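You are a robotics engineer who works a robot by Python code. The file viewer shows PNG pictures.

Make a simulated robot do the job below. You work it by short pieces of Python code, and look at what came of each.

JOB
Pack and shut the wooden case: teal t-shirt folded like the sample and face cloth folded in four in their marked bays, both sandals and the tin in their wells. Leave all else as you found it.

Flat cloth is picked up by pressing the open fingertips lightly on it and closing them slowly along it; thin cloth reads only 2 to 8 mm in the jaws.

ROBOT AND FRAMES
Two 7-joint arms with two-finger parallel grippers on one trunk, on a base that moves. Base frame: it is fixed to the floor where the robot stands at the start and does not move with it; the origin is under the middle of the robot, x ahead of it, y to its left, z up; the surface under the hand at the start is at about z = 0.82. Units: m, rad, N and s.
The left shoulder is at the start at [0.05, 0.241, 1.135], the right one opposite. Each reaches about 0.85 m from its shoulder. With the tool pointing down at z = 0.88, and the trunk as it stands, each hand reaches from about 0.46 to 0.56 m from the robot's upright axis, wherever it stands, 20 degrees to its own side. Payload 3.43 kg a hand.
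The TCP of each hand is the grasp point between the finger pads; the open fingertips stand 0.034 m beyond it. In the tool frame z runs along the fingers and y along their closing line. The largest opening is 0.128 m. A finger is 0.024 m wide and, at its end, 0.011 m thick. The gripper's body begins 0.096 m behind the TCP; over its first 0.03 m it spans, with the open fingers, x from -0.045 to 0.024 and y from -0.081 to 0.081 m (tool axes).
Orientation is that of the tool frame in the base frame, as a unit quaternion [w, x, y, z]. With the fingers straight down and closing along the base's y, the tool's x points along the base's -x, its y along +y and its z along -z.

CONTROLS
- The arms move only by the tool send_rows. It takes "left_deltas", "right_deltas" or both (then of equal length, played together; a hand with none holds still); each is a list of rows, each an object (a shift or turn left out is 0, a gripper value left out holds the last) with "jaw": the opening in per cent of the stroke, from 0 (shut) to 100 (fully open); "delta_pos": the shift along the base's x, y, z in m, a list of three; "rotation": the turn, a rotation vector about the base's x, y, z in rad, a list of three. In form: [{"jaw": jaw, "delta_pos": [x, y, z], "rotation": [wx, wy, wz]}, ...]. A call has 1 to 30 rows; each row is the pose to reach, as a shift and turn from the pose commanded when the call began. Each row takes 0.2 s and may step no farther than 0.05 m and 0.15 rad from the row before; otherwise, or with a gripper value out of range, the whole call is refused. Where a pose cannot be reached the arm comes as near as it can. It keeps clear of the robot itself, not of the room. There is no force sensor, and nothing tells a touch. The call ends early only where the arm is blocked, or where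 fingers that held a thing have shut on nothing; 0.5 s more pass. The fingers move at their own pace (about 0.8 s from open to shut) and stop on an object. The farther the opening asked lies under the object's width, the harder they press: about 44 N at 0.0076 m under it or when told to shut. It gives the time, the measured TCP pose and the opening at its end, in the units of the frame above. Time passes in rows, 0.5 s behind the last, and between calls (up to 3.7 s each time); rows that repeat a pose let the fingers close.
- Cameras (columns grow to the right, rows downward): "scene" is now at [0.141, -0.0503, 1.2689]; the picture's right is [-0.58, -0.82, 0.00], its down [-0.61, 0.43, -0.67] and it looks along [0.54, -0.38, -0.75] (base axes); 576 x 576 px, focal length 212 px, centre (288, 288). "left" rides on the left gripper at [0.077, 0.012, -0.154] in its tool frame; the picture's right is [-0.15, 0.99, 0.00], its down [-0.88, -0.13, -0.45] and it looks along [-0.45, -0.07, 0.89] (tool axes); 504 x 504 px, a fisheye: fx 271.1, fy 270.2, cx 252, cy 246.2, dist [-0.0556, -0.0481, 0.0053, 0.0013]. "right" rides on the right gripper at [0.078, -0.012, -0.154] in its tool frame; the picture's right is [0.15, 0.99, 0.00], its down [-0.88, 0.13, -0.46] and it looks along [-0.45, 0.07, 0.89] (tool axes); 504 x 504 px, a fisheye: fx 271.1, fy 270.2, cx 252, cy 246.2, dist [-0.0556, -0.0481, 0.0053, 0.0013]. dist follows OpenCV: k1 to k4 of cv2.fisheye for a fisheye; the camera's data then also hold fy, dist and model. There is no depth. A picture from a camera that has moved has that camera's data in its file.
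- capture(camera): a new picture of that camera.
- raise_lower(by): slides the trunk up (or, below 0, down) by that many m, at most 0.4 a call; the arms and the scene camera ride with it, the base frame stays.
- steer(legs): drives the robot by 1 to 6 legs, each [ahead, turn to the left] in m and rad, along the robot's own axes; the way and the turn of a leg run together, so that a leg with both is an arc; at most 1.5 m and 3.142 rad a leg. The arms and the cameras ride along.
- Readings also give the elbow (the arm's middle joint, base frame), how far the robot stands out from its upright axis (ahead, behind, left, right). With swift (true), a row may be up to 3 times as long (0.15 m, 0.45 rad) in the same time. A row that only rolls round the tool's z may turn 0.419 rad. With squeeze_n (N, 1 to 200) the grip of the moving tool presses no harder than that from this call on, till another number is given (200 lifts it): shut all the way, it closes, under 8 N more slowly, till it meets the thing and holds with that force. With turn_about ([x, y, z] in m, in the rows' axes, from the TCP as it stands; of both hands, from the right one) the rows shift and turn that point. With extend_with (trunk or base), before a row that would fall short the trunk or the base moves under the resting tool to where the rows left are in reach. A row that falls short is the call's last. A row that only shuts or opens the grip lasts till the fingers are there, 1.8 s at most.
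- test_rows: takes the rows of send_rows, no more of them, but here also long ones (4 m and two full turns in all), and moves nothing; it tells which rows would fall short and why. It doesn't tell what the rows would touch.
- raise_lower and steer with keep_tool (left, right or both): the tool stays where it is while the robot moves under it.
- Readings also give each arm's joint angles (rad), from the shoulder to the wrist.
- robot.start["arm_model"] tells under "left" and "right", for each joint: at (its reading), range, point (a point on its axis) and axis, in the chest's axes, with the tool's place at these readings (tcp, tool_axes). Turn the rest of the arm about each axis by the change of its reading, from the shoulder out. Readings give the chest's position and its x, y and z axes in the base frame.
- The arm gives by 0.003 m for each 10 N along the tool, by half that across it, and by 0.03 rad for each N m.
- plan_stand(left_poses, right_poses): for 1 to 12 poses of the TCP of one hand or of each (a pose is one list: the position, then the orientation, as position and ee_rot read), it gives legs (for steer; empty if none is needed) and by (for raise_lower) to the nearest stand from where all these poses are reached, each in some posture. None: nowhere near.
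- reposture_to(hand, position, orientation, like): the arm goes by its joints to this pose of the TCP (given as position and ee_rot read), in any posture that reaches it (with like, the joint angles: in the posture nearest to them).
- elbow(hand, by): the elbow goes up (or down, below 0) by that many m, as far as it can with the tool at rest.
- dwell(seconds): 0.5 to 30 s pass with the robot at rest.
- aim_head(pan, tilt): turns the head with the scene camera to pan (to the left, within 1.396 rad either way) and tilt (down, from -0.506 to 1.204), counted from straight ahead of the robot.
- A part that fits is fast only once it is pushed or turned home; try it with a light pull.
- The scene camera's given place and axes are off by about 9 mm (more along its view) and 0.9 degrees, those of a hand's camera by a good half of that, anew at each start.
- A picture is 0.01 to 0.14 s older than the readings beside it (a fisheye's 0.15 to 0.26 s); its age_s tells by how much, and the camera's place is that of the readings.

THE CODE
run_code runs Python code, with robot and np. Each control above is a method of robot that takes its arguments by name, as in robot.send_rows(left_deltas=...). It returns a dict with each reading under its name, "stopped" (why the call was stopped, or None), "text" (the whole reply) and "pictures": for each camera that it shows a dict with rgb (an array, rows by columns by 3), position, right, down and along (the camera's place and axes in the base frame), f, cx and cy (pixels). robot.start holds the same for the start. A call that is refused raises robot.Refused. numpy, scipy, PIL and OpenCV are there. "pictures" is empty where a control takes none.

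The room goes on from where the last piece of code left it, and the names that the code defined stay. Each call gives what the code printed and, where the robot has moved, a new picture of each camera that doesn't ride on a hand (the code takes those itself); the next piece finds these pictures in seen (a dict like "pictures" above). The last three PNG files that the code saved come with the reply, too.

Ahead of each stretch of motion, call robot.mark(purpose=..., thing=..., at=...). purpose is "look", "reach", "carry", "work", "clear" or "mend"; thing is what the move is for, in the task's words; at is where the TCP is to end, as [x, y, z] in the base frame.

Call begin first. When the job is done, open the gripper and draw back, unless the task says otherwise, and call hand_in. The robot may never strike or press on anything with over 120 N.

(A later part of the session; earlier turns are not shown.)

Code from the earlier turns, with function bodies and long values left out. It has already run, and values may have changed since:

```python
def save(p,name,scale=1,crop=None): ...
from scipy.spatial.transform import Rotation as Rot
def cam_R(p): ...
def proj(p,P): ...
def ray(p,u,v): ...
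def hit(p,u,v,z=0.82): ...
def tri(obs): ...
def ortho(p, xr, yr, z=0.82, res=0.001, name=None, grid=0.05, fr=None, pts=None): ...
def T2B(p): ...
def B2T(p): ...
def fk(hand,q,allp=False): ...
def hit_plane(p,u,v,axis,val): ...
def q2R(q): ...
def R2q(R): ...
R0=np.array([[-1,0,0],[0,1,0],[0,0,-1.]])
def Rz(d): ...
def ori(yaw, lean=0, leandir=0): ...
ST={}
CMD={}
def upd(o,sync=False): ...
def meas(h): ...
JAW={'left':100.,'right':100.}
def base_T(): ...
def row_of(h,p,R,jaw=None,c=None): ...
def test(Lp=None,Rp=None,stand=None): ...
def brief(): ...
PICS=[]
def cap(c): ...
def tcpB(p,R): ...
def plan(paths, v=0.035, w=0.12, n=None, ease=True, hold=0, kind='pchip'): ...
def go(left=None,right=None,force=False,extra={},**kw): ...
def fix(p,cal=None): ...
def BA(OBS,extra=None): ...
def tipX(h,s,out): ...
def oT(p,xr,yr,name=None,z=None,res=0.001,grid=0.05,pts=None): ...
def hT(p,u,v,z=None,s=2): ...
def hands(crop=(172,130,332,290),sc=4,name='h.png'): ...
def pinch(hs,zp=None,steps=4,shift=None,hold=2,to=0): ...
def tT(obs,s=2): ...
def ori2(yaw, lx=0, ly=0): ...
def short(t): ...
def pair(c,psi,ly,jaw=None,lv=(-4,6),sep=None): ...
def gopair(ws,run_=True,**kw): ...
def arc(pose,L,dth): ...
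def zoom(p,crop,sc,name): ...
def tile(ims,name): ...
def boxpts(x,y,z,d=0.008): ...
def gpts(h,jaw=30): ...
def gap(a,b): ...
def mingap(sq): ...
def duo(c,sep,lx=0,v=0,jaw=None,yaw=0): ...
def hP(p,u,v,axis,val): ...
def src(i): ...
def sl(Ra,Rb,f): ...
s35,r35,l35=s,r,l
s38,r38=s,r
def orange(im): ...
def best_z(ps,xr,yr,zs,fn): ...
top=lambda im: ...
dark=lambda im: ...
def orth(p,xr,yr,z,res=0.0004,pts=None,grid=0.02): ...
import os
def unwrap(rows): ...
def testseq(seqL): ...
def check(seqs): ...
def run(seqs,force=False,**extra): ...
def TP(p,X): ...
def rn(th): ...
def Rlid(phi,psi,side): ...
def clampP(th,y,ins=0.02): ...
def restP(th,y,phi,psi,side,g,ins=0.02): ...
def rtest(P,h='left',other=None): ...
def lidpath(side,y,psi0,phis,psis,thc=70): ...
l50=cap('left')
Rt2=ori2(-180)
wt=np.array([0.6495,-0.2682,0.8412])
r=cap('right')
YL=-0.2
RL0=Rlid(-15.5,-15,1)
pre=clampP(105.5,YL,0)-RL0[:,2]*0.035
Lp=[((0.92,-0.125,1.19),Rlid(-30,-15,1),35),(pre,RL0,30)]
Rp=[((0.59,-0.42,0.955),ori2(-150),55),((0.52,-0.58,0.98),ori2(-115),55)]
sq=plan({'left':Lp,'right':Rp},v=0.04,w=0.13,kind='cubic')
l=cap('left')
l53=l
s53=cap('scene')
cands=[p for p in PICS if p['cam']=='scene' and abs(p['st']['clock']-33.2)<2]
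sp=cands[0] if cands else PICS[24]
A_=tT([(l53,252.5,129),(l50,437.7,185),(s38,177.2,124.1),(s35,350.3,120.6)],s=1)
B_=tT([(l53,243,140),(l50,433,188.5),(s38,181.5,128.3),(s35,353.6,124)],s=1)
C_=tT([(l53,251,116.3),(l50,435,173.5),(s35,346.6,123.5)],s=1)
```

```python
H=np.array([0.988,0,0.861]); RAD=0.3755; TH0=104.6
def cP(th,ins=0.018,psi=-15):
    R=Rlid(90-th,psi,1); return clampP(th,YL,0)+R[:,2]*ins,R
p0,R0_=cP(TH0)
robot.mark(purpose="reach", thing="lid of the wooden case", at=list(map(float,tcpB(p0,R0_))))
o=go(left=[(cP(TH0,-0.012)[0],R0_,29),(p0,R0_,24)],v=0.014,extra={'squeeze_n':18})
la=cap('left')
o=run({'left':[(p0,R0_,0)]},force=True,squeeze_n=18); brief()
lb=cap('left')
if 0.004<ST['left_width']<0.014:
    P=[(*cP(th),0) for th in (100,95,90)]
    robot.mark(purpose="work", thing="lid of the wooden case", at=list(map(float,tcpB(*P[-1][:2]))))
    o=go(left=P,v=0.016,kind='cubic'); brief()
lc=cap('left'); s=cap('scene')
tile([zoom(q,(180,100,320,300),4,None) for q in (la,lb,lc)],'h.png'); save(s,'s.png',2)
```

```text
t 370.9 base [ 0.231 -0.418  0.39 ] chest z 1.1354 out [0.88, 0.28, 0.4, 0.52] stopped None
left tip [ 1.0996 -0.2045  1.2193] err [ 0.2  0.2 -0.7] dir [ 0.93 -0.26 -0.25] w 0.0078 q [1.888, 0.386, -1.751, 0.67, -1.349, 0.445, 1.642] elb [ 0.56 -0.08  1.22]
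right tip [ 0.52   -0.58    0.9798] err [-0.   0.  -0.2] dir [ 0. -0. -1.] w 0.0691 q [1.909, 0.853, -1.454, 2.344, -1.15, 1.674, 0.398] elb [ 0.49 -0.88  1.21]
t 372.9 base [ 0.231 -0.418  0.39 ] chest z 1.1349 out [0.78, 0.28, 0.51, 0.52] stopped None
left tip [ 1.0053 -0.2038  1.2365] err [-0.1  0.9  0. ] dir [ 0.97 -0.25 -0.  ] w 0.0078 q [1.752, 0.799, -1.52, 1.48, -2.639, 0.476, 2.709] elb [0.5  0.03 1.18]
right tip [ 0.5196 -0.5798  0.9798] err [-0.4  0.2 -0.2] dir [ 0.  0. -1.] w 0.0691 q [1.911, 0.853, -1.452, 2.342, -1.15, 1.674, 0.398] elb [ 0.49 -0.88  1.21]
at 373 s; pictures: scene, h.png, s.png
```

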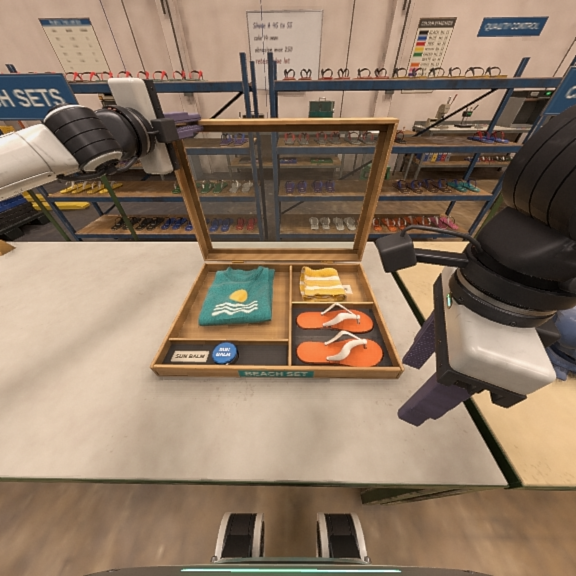

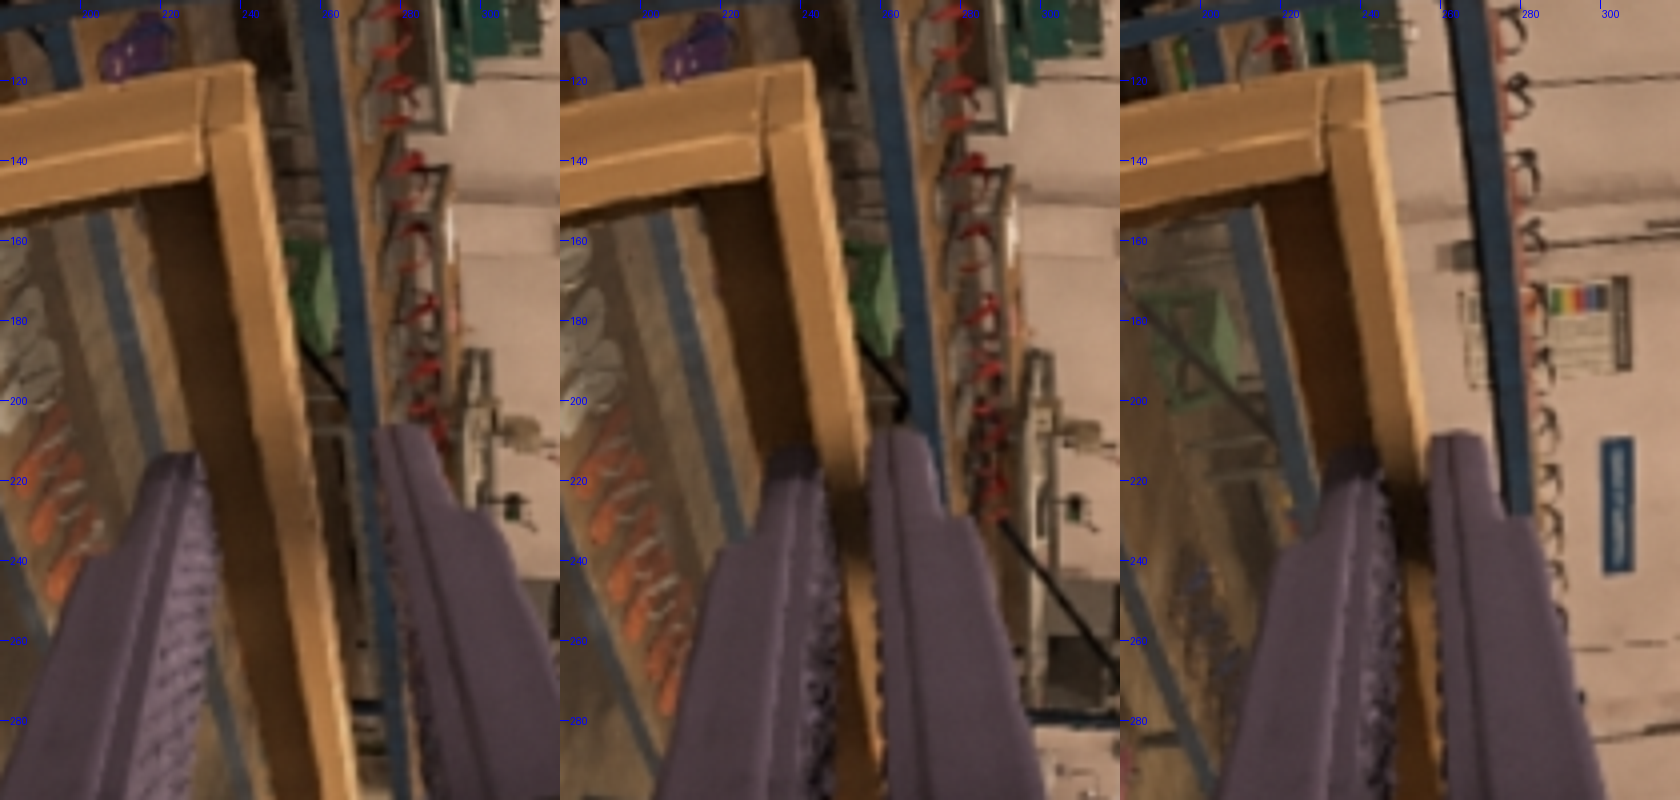

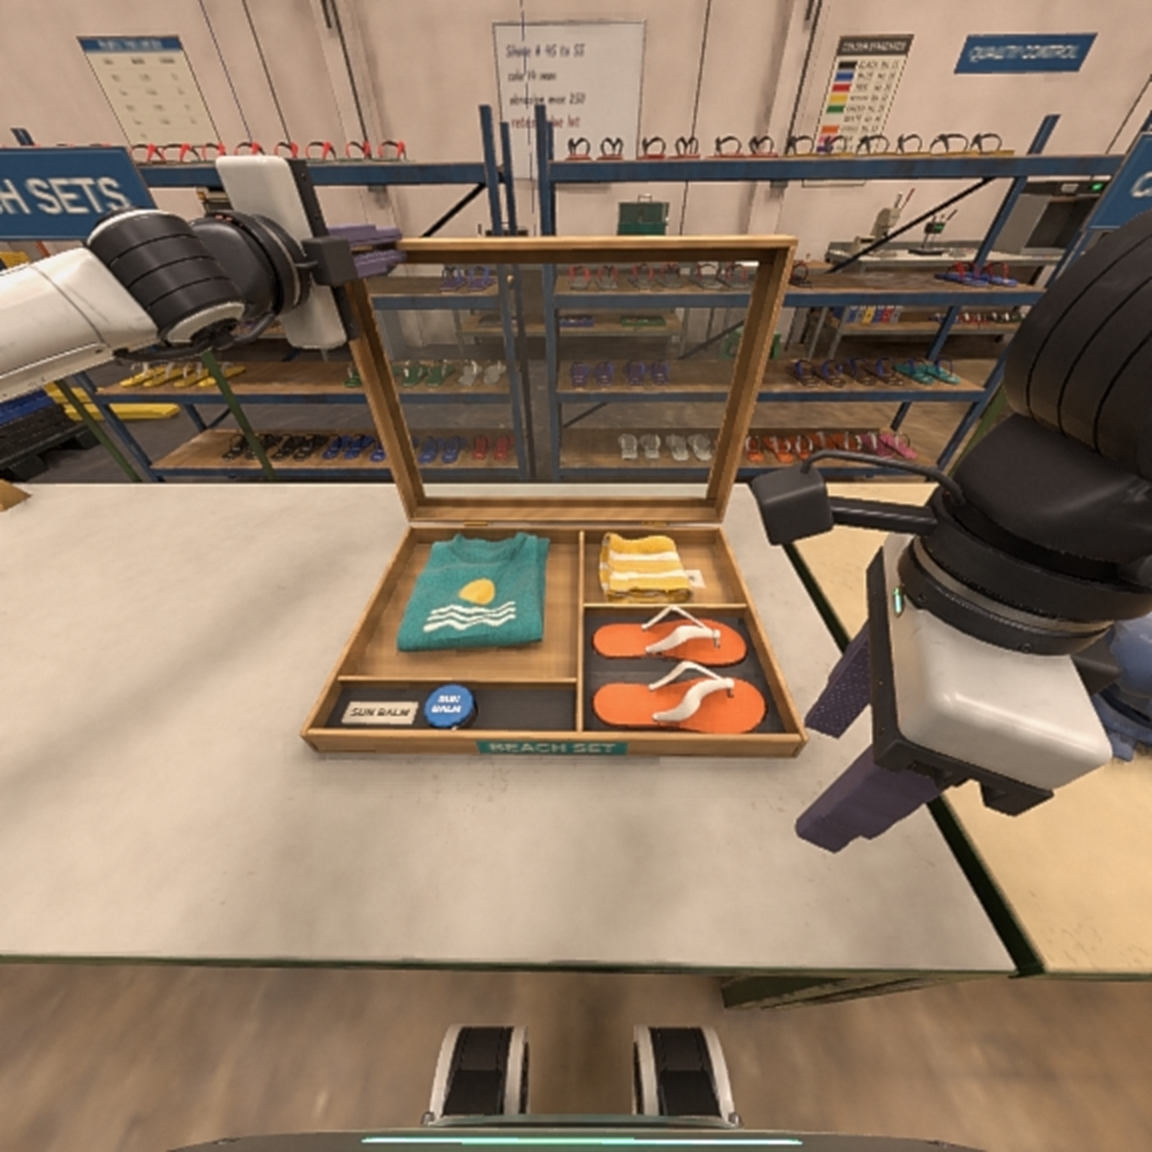

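```python
def rest(phis,psis,thc=70,ths=(60,50,40,30,20,10,3)):
    P=[(*cP(th),0) for th in np.linspace(85,thc,4)]
    for th,phi,psi in zip(ths,phis,psis):
        p,R=restP(th,YL,phi,psi,1,0.05); P.append((p,R,40))
    P.append((p-R[:,2]*0.04,R,40))
    return P
for thc,phis,psis in[(70,(0,-12,-20,-22,-22,-22,-22),(-35,-50,-60,-65,-65,-65,-65)),
                 (70,(0,-12,-22,-28,-30,-32,-32),(-35,-48,-52,-52,-50,-45,-42)),
                 (70,(0,-15,-28,-35,-38,-38,-38),(-30,-42,-45,-45,-42,-38,-35)),
                 (74,(-3,-18,-30,-38,-40,-40,-40),(-28,-38,-40,-40,-38,-34,-30)),
                 (74,(-3,-15,-24,-28,-30,-30,-30),(-35,-48,-55,-55,-52,-48,-45))]:
    print(thc,phis[-1],psis[-1],rtest(rest(phis,psis,thc)))
```

```text
70 -22 -65 OK
70 -32 -42 OK
70 -38 -35 OK
74 -40 -30 left hand would fall short: row 17, 18 (row 17: joint 4 at its end (1 is at the shoulder); short by 0.009 m and 0.017 rad; the last pose is in reach with the trunk moved by 0.05 m; with extend_with the robot looks for a place from
74 -30 -45 OK
at 373 s; pictures: scene
```

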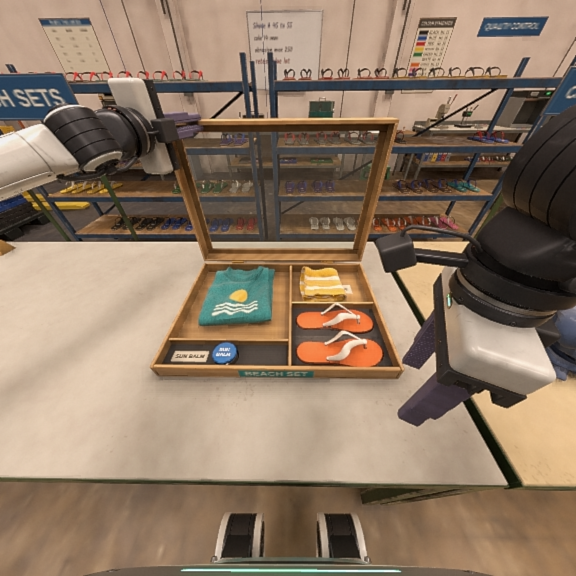

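```python
def fork(th,phi,psi,sc=0.018,margin=0.006,g=None):
    al=np.radians(th+phi); s_=sc+0.012*abs(np.sin(np.radians(psi))); t=0.008; D=0.046
    if g is None:
        if al>0.05:
            k=min(D,(s_+t*np.cos(al))/np.sin(al)); g=t*np.sin(al)+k*np.cos(al)+margin
        else: g=D*np.cos(al)+(s_-D*np.sin(al))*np.tan(-al)+margin
    p,R=restP(th,YL,phi,psi,1,g,ins=sc/np.cos(np.radians(psi)))
    return p,R,g/0.128*100
P=[(*cP(th),0) for th in (85,78,72)]+[fork(67,16,-20,margin=0.003),fork(61,4,-32),fork(55,-6,-42),fork(50,-12,-47)]
for q in P: print(np.round(q[0],3),round(q[2],1))
sq=plan({'left':P},v=0.016,w=0.07,kind='cubic'); print(len(sq['left']),mingap(sq))
robot.mark(purpose="work", thing="lid of the wooden case", at=list(map(float,tcpB(*P[-1][:2]))))
o=run(sq); brief()
l=cap('left'); s=cap('scene')
zoom(l,(130,60,370,320),4,'h.png'); save(s,'s.png',2)
```

```text
[ 0.973 -0.205  1.237] 0
[ 0.927 -0.205  1.232] 0
[ 0.888 -0.205  1.223] 0
[ 0.858 -0.207  1.215] 10.8
[ 0.825 -0.211  1.2  ] 20.5
[ 0.795 -0.216  1.183] 30.6
[ 0.772 -0.219  1.165] 36.9
21 0.31209219610324057
t 377.4 base [ 0.231 -0.418  0.39 ] chest z 1.1357 out [0.56, 0.28, 0.58, 0.52] stopped None
left tip [ 0.7719 -0.219   1.1645] err [ 0.2  0.3 -0.4] dir [ 0.67 -0.73 -0.14] w 0.0456 q [0.611, 1.065, -0.122, 2.033, -1.412, 0.829, 1.459] elb [0.38 0.09 1.02]
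right tip [ 0.52   -0.5799  0.9798] err [ 0.   0.1 -0.2] dir [ 0.  0. -1.] w 0.0691 q [1.909, 0.853, -1.456, 2.344, -1.152, 1.672, 0.398] elb [ 0.49 -0.88  1.21]
at 377 s; pictures: scene, h.png, s.png
```

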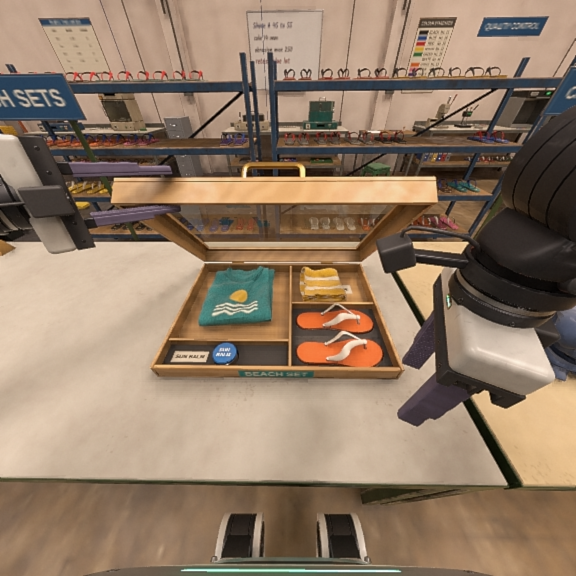

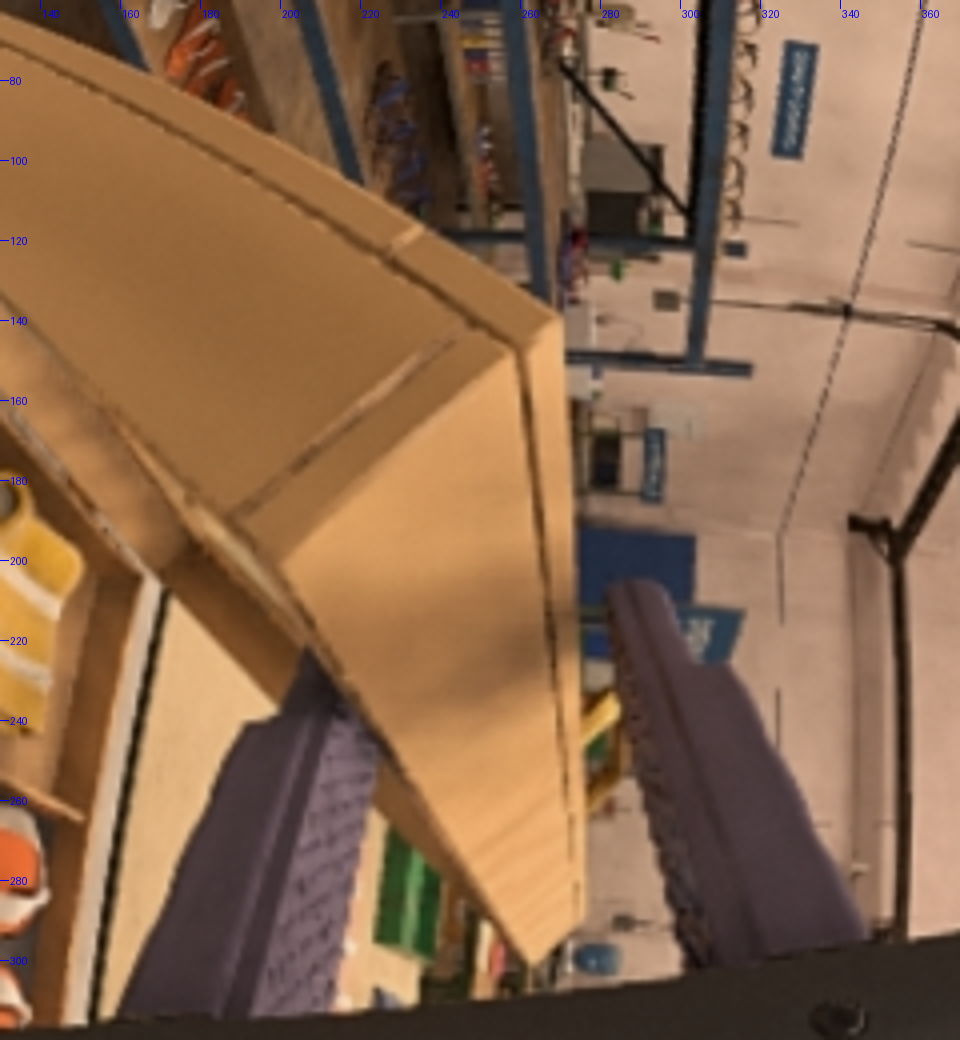

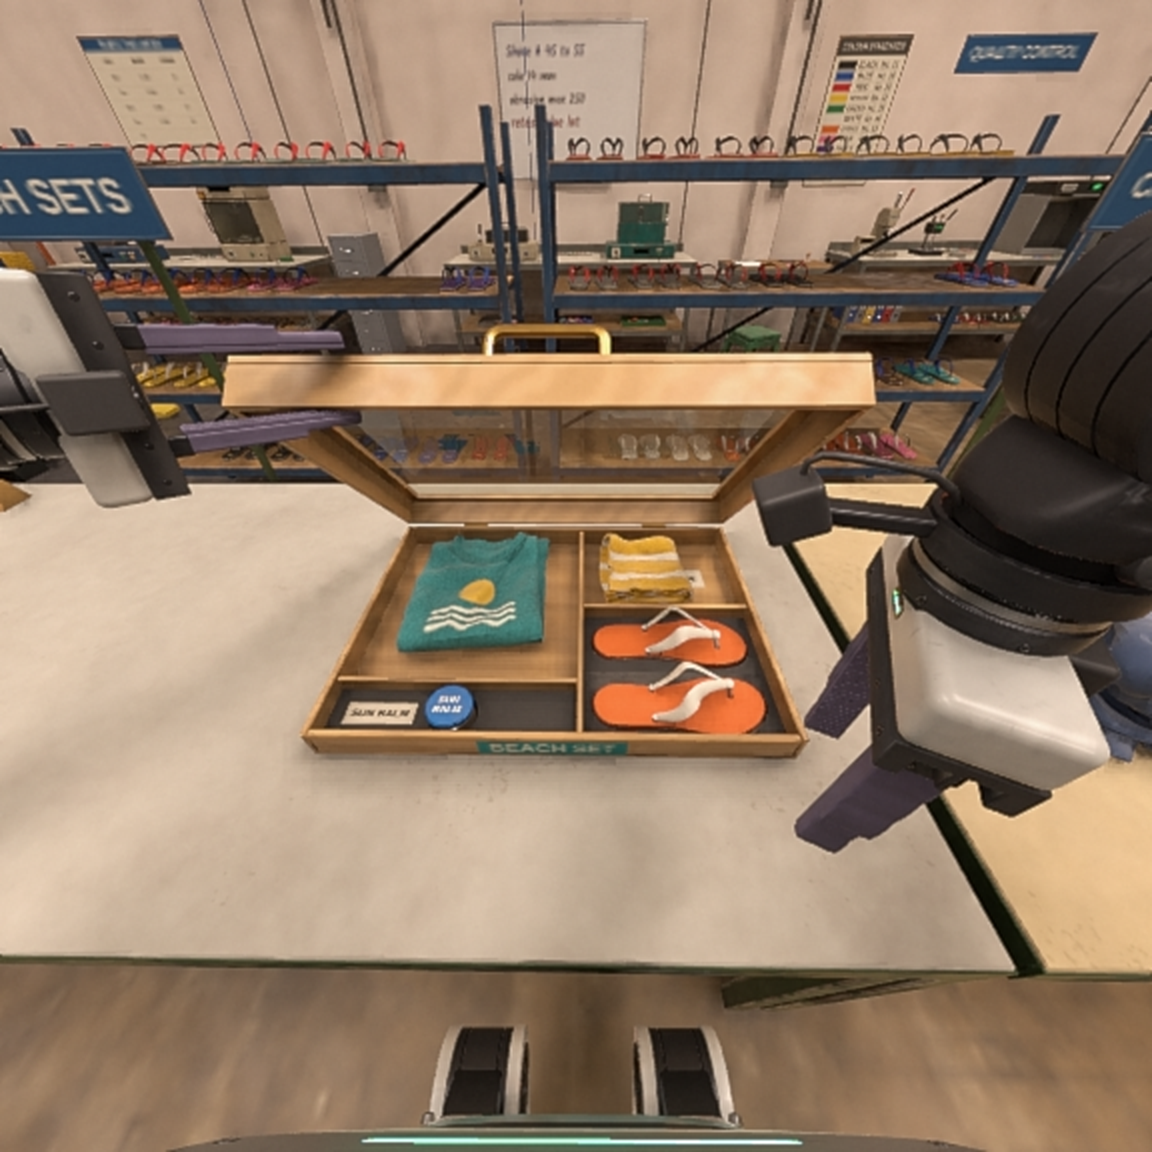

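```python
s54,l54=s,l
Lp=[fork(40,-22,-52),fork(30,-28,-52),fork(20,-30,-50),fork(13,-30,-48),fork(9,-30,-47)]
Rp=[((0.52,-0.56,1.0),ori2(-108),50),((0.52,-0.52,1.035),ori2(-100),45),((0.54,-0.46,1.06),ori2(-93),40),((0.595,-0.405,1.06),ori2(-90,-4),35),((0.635,-0.387,1.045),ori2(-90,-7),33)]
sq=plan({'left':Lp,'right':Rp},v=0.02,w=0.08,kind='cubic'); print(len(sq['left']),mingap(sq))
# clearance of the right hand from the lid along the way
def lid_clear(sq):
    m=1
    for (pl,Rl,jl),(pr,Rr,jr) in zip(sq['left'],sq['right']):
        q=pl-Rl[:,1]*jl/100*0.064-Rl[:,2]*0.026; th=np.degrees(np.arctan2(q[2]-H[2],H[0]-q[0])); r_,n_=rn(th)
        G=pr+gpts('right',jr)@Rr.T-H; a=G@r_; b=G@n_
        d=np.hypot(np.maximum(a-0.38,0),np.maximum(b-0.08,0)+np.maximum(-b,0)); m=min(m,d.min())
    return m
print(lid_clear(sq))
if lid_clear(sq)>0.025 and mingap(sq)>0.02:
    robot.mark(purpose="work", thing="lid of the wooden case", at=list(map(float,tcpB(*Lp[-1][:2]))))
    o=run(sq); brief()
l=cap('left'); s=cap('scene'); r=cap('right')
zoom(l,(130,60,370,320),4,'h.png'); save(s,'s.png',2); save(r,'r.png',2)
```

```text
18 0.16418543792265633
0.034384687050279784
t 381.6 base [ 0.231 -0.418  0.39 ] chest z 1.1353 out [0.49, 0.28, 0.55, 0.31] stopped None
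left tip [ 0.645  -0.2191  0.9387] err [-0.1  0.2 -1. ] dir [ 0.59 -0.73 -0.34] w 0.0634 q [-0.443, 0.853, 0.394, 2.328, -1.457, 0.85, 1.26] elb [0.21 0.06 0.95]
right tip [ 0.6352 -0.3873  1.0443] err [ 0.2 -0.3 -0.7] dir [-0.12 -0.   -0.99] w 0.0421 q [1.932, 0.093, -1.477, 1.342, -1.126, 1.801, -0.239] elb [ 0.57 -0.66  1.25]
at 382 s; pictures: scene, h.png, s.png, r.png
```

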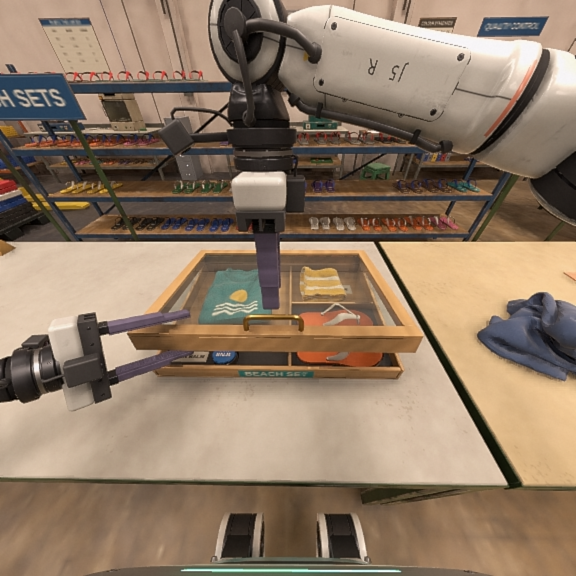

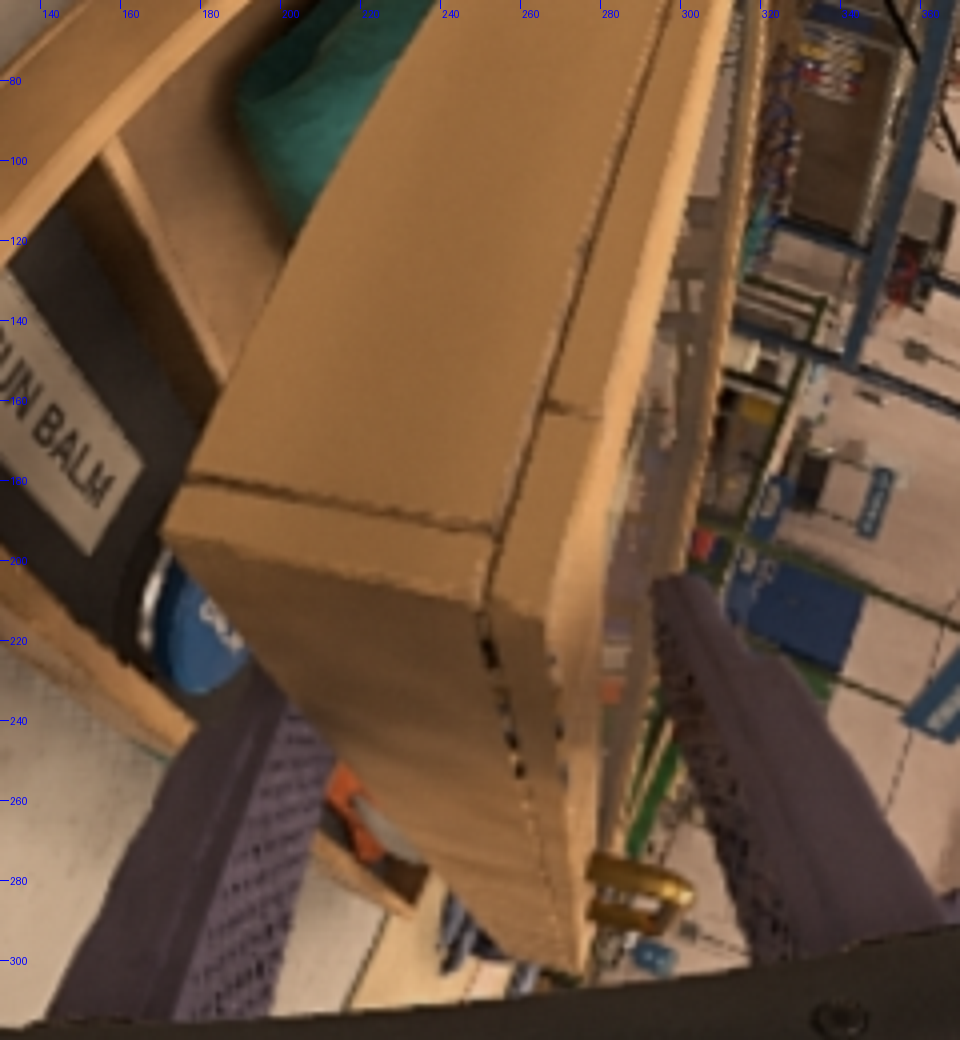

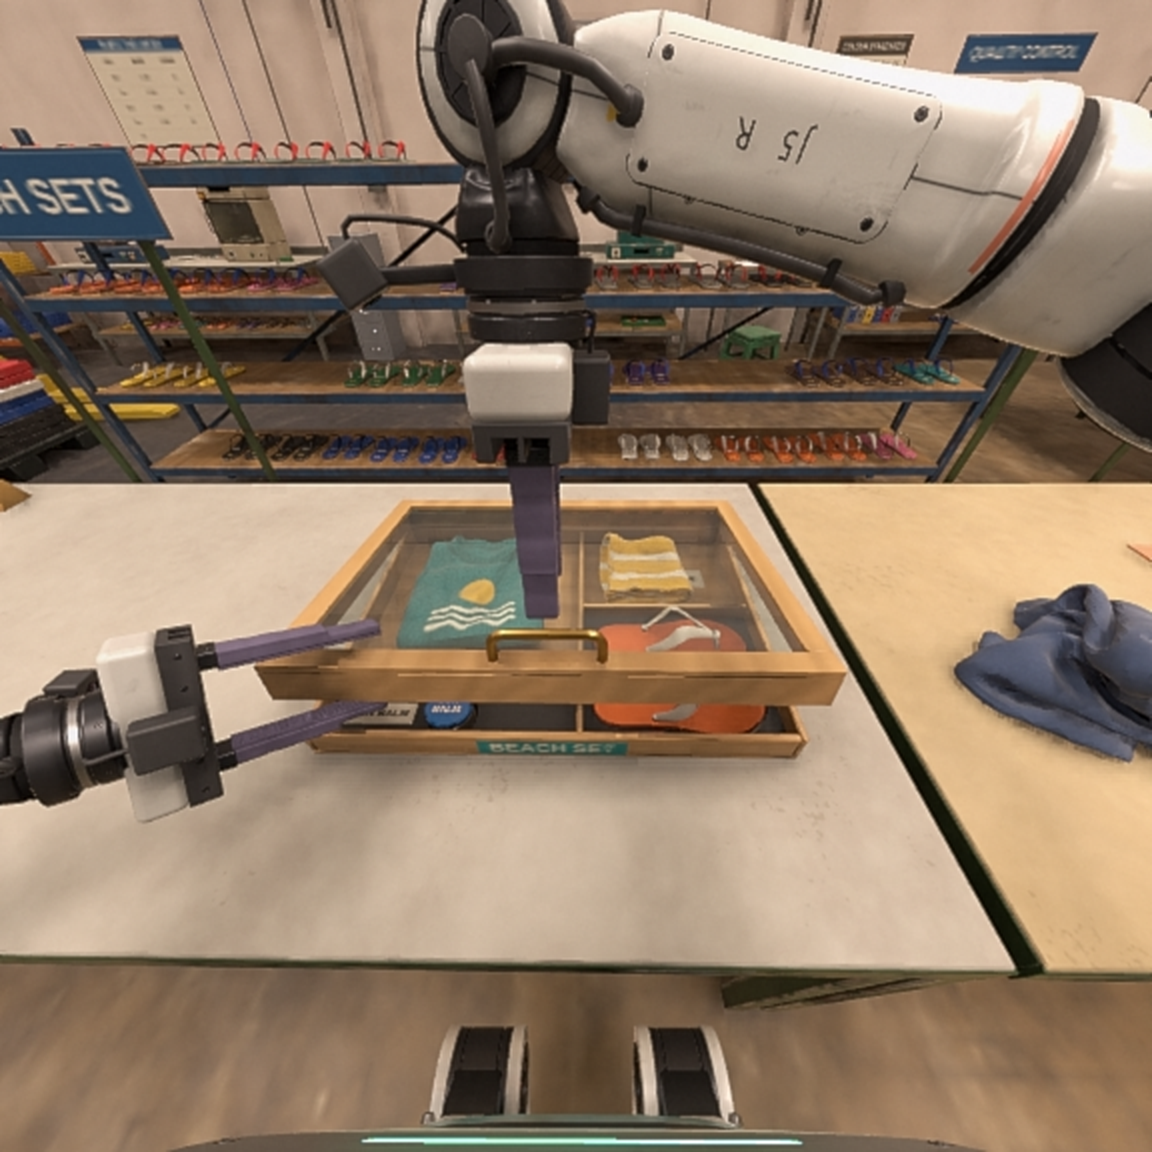

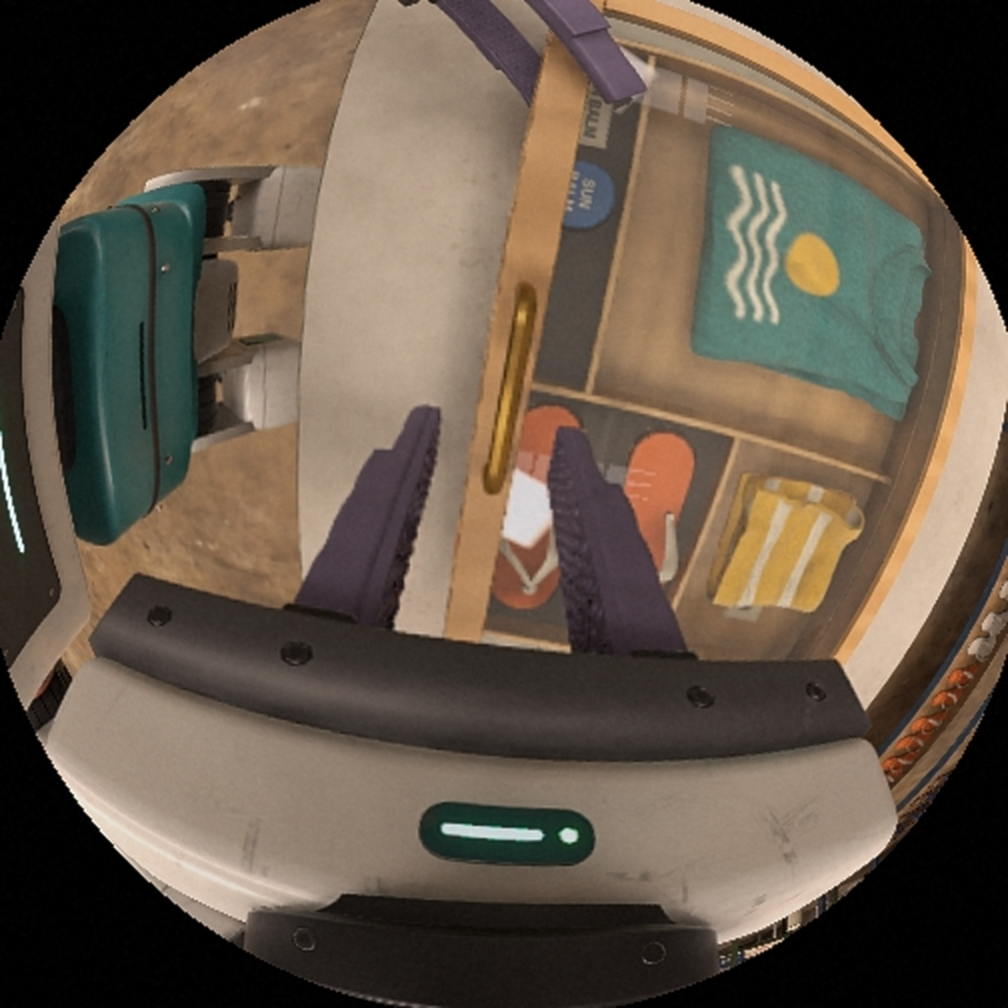

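```python
s55,l55,r55=s,l,r
tile([zoom(r,(225,125,285,265),6,None),zoom(s,(235,295,315,355),10,None),zoom(l,(265,260,315,310),12,None)],'a.png')
print('bar L',tT([(s,247.5,317.6),(r,263.3,150)],s=1))
print('bar R',tT([(s,299,317.6),(r,246.3,238)],s=1))
print('foot L',tT([(s,246.3,329),(r,263,145)],s=1))
print('lid top front L',tT([(s,127,333),(l,266,213)],s=1),'lid rim front L',tT([(s,136,349.5),(l,170.5,193.5)],s=1))
print(TP(l,(0.64,-0.345,0.99)),TP(l,(0.64,-0.43,0.99)))
```

```text
bar L (array([ 0.6346, -0.3393,  0.9863]), [(-0.8, 0.3), (0.4, 1.6)])
bar R (array([ 0.6332, -0.4288,  0.9865]), [(-1.3, 0.8), (0.6, 2.6)])
foot L (array([ 0.6311, -0.3355,  0.9592]), [(0.1, -0.1), (-0.1, -0.3)])
lid top front L (array([ 0.6203, -0.1231,  0.9636]), [(-0.0, -0.7), (-3.0, 1.5)]) lid rim front L (array([ 0.6134, -0.1225,  0.9211]), [(0.2, -0.8), (-2.8, 2.0)])
[300.21925416 279.81550497] [295.74473107 288.32881198]
at 382 s; pictures: a.png
```

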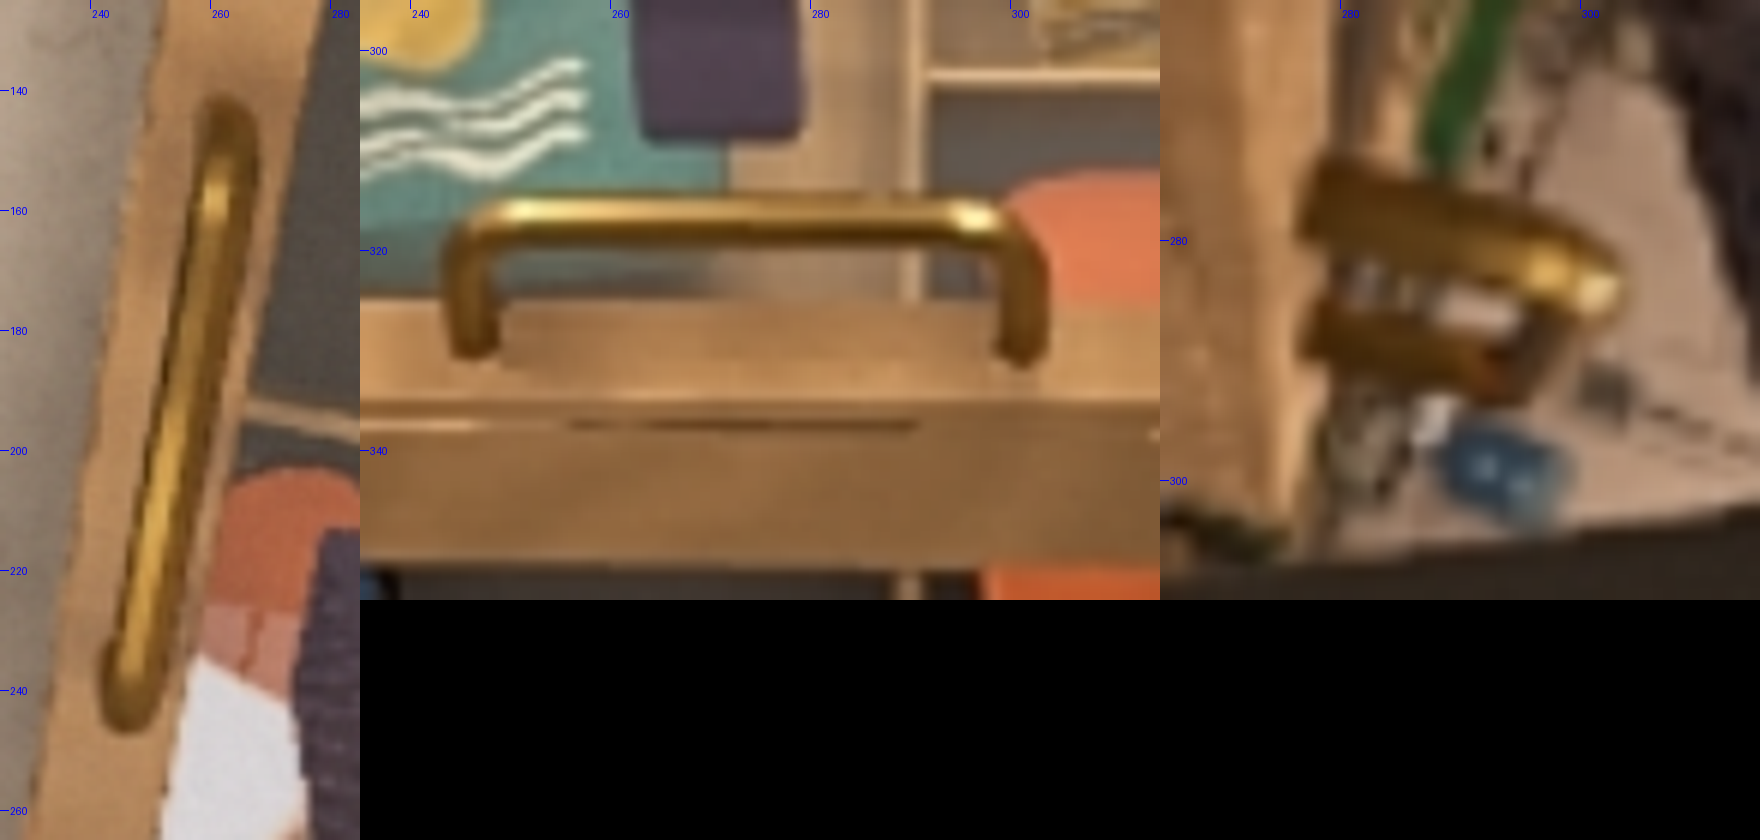

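```python
Rh_=ori2(-90,-9); bar=np.array([0.634,-0.385,0.987]); gh=bar+Rh_[:,2]*0.013
def lidrot(p,R,d):
    M=Rot.from_euler('y',d,degrees=True).as_matrix(); c=H+[0,p[1],0]
    return c+M@(p-c),M@R
print(lidrot(gh,Rh_,-9.4)[0],lidrot(gh,Rh_,-9.4)[1][:,2])
print(short(test(None,[(gh,Rh_),lidrot(gh,Rh_,-5),lidrot(gh,Rh_,-10.2)])['text']))
robot.mark(purpose="reach", thing="handle of the case's lid", at=list(map(float,tcpB(gh,Rh_))))
o=go(right=[(gh-Rh_[:,2]*0.03,Rh_,30),(gh,Rh_,25)],v=0.018,extra={'squeeze_n':35})
ra=cap('right')
o=run({'right':[(gh,Rh_,0)]},force=True,squeeze_n=35); brief()
rb=cap('right'); s=cap('scene')
tile([zoom(ra,(180,120,320,320),4,None),zoom(rb,(180,120,320,320),4,None),zoom(s,(225,270,325,370),8,None)],'h.png')
```

```text
[ 0.61826514 -0.385       0.91449102] [ 0.00698126  0.         -0.99997563]
OK
t 384.3 base [ 0.231 -0.418  0.39 ] chest z 1.1353 out [0.49, 0.28, 0.55, 0.31] stopped None
left tip [ 0.6451 -0.2191  0.9388] err [-0.   0.2 -0.9] dir [ 0.59 -0.73 -0.34] w 0.0634 q [-0.443, 0.853, 0.394, 2.33, -1.457, 0.85, 1.262] elb [0.21 0.06 0.95]
right tip [ 0.6314 -0.3845  0.974 ] err [-0.6  0.5 -0.1] dir [-0.16 -0.   -0.99] w 0.0096 q [1.81, 0.108, -1.541, 1.417, -1.19, 1.7, -0.22] elb [ 0.58 -0.67  1.21]
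at 384 s; pictures: scene, h.png
```

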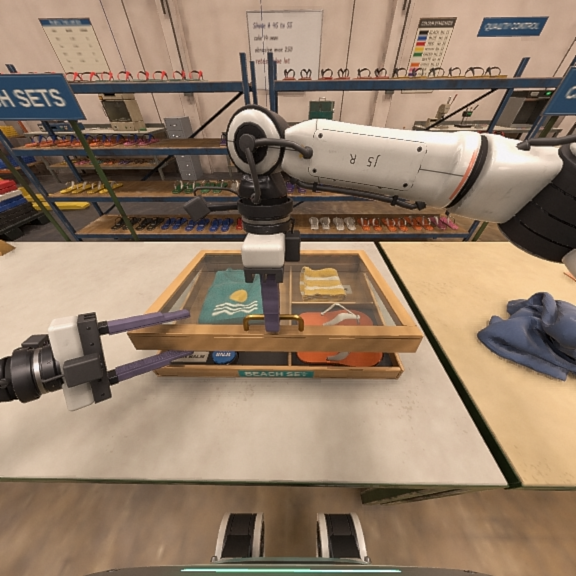

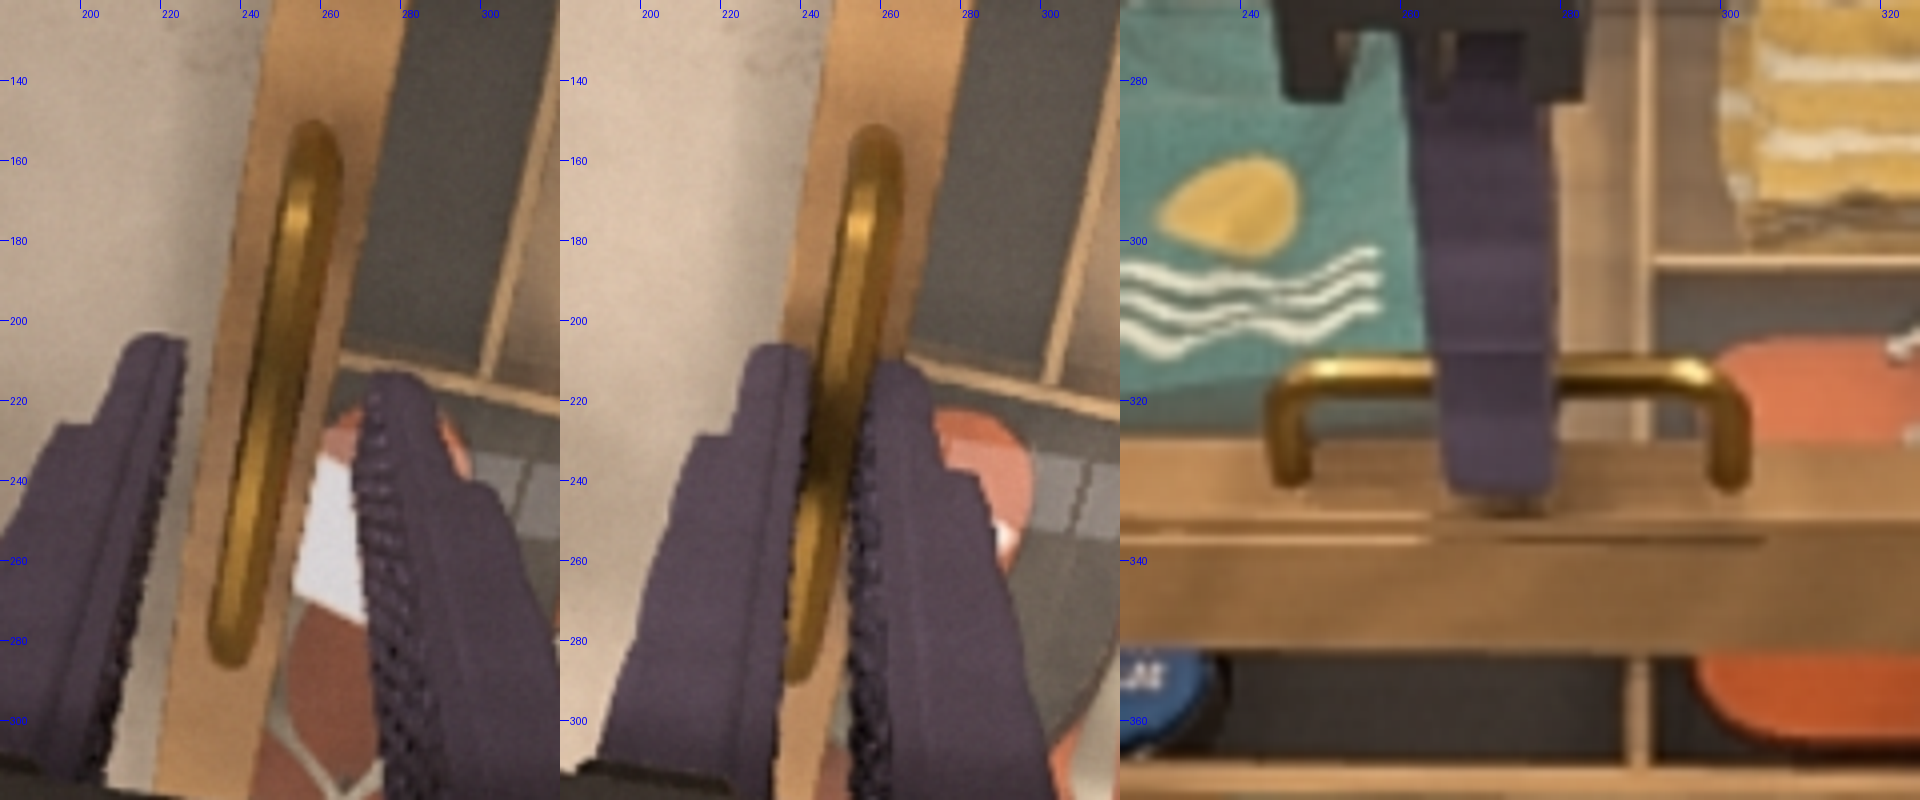

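```python
pl,Rl=CMD['left']; jl=JAW['left']; dn=-Rl[:,1]
Lp=[(pl-Rl[:,2]*0.012+dn*0.004,Rl,jl),(pl-Rl[:,2]*0.055+dn*0.004+[-0.008,0,0],Rl,jl),(pl-Rl[:,2]*0.09+[-0.012,0,-0.004],Rl,jl),(pl-Rl[:,2]*0.125+[-0.012,0,-0.012],Rl,jl),(pl-Rl[:,2]*0.135+[-0.012,0,-0.015],Rl,jl),(pl-Rl[:,2]*0.137+[-0.012,0,-0.016],Rl,jl)]
Rp=[(gh,Rh_,0),(gh,Rh_,0),(*lidrot(gh,Rh_,-2.5),0),(*lidrot(gh,Rh_,-6.5),0),(*lidrot(gh,Rh_,-8.6),0),(*lidrot(gh,Rh_,-9.9),0)]
sq=plan({'left':Lp,'right':Rp},v=[0.008,0.016,0.018,0.016,0.007,0.004],w=0.1); print(len(sq['left']),mingap(sq))
robot.mark(purpose="work", thing="lid of the wooden case", at=list(map(float,tcpB(*Rp[-1][:2]))))
o=run(sq); brief()
l=cap('left'); s=cap('scene'); r=cap('right')
save(l,'l.png',2); zoom(s,(130,230,430,390),4,'s.png'); tile([zoom(rb,(180,120,320,320),4,None),zoom(r,(180,120,320,320),4,None)],'h.png')
```

```text
15 0.14715398245115446
t 387.6 base [ 0.231 -0.418  0.39 ] chest z 1.1355 out [0.45, 0.28, 0.55, 0.32] stopped None
left tip [ 0.5518 -0.1192  0.9705] err [-0.4 -0.1  0. ] dir [ 0.59 -0.73 -0.34] w 0.0661 q [-0.733, 0.613, 1.025, 2.295, -1.065, 1.29, 1.005] elb [0.12 0.01 0.95]
right tip [ 0.6189 -0.3844  0.9179] err [1.1 0.6 6.6] dir [ 0.02  0.   -1.  ] w 0.0096 q [1.777, 0.154, -1.625, 1.698, -1.389, 1.522, -0.024] elb [ 0.59 -0.68  1.2 ]
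at 388 s; pictures: scene, l.png, s.png, h.png
```

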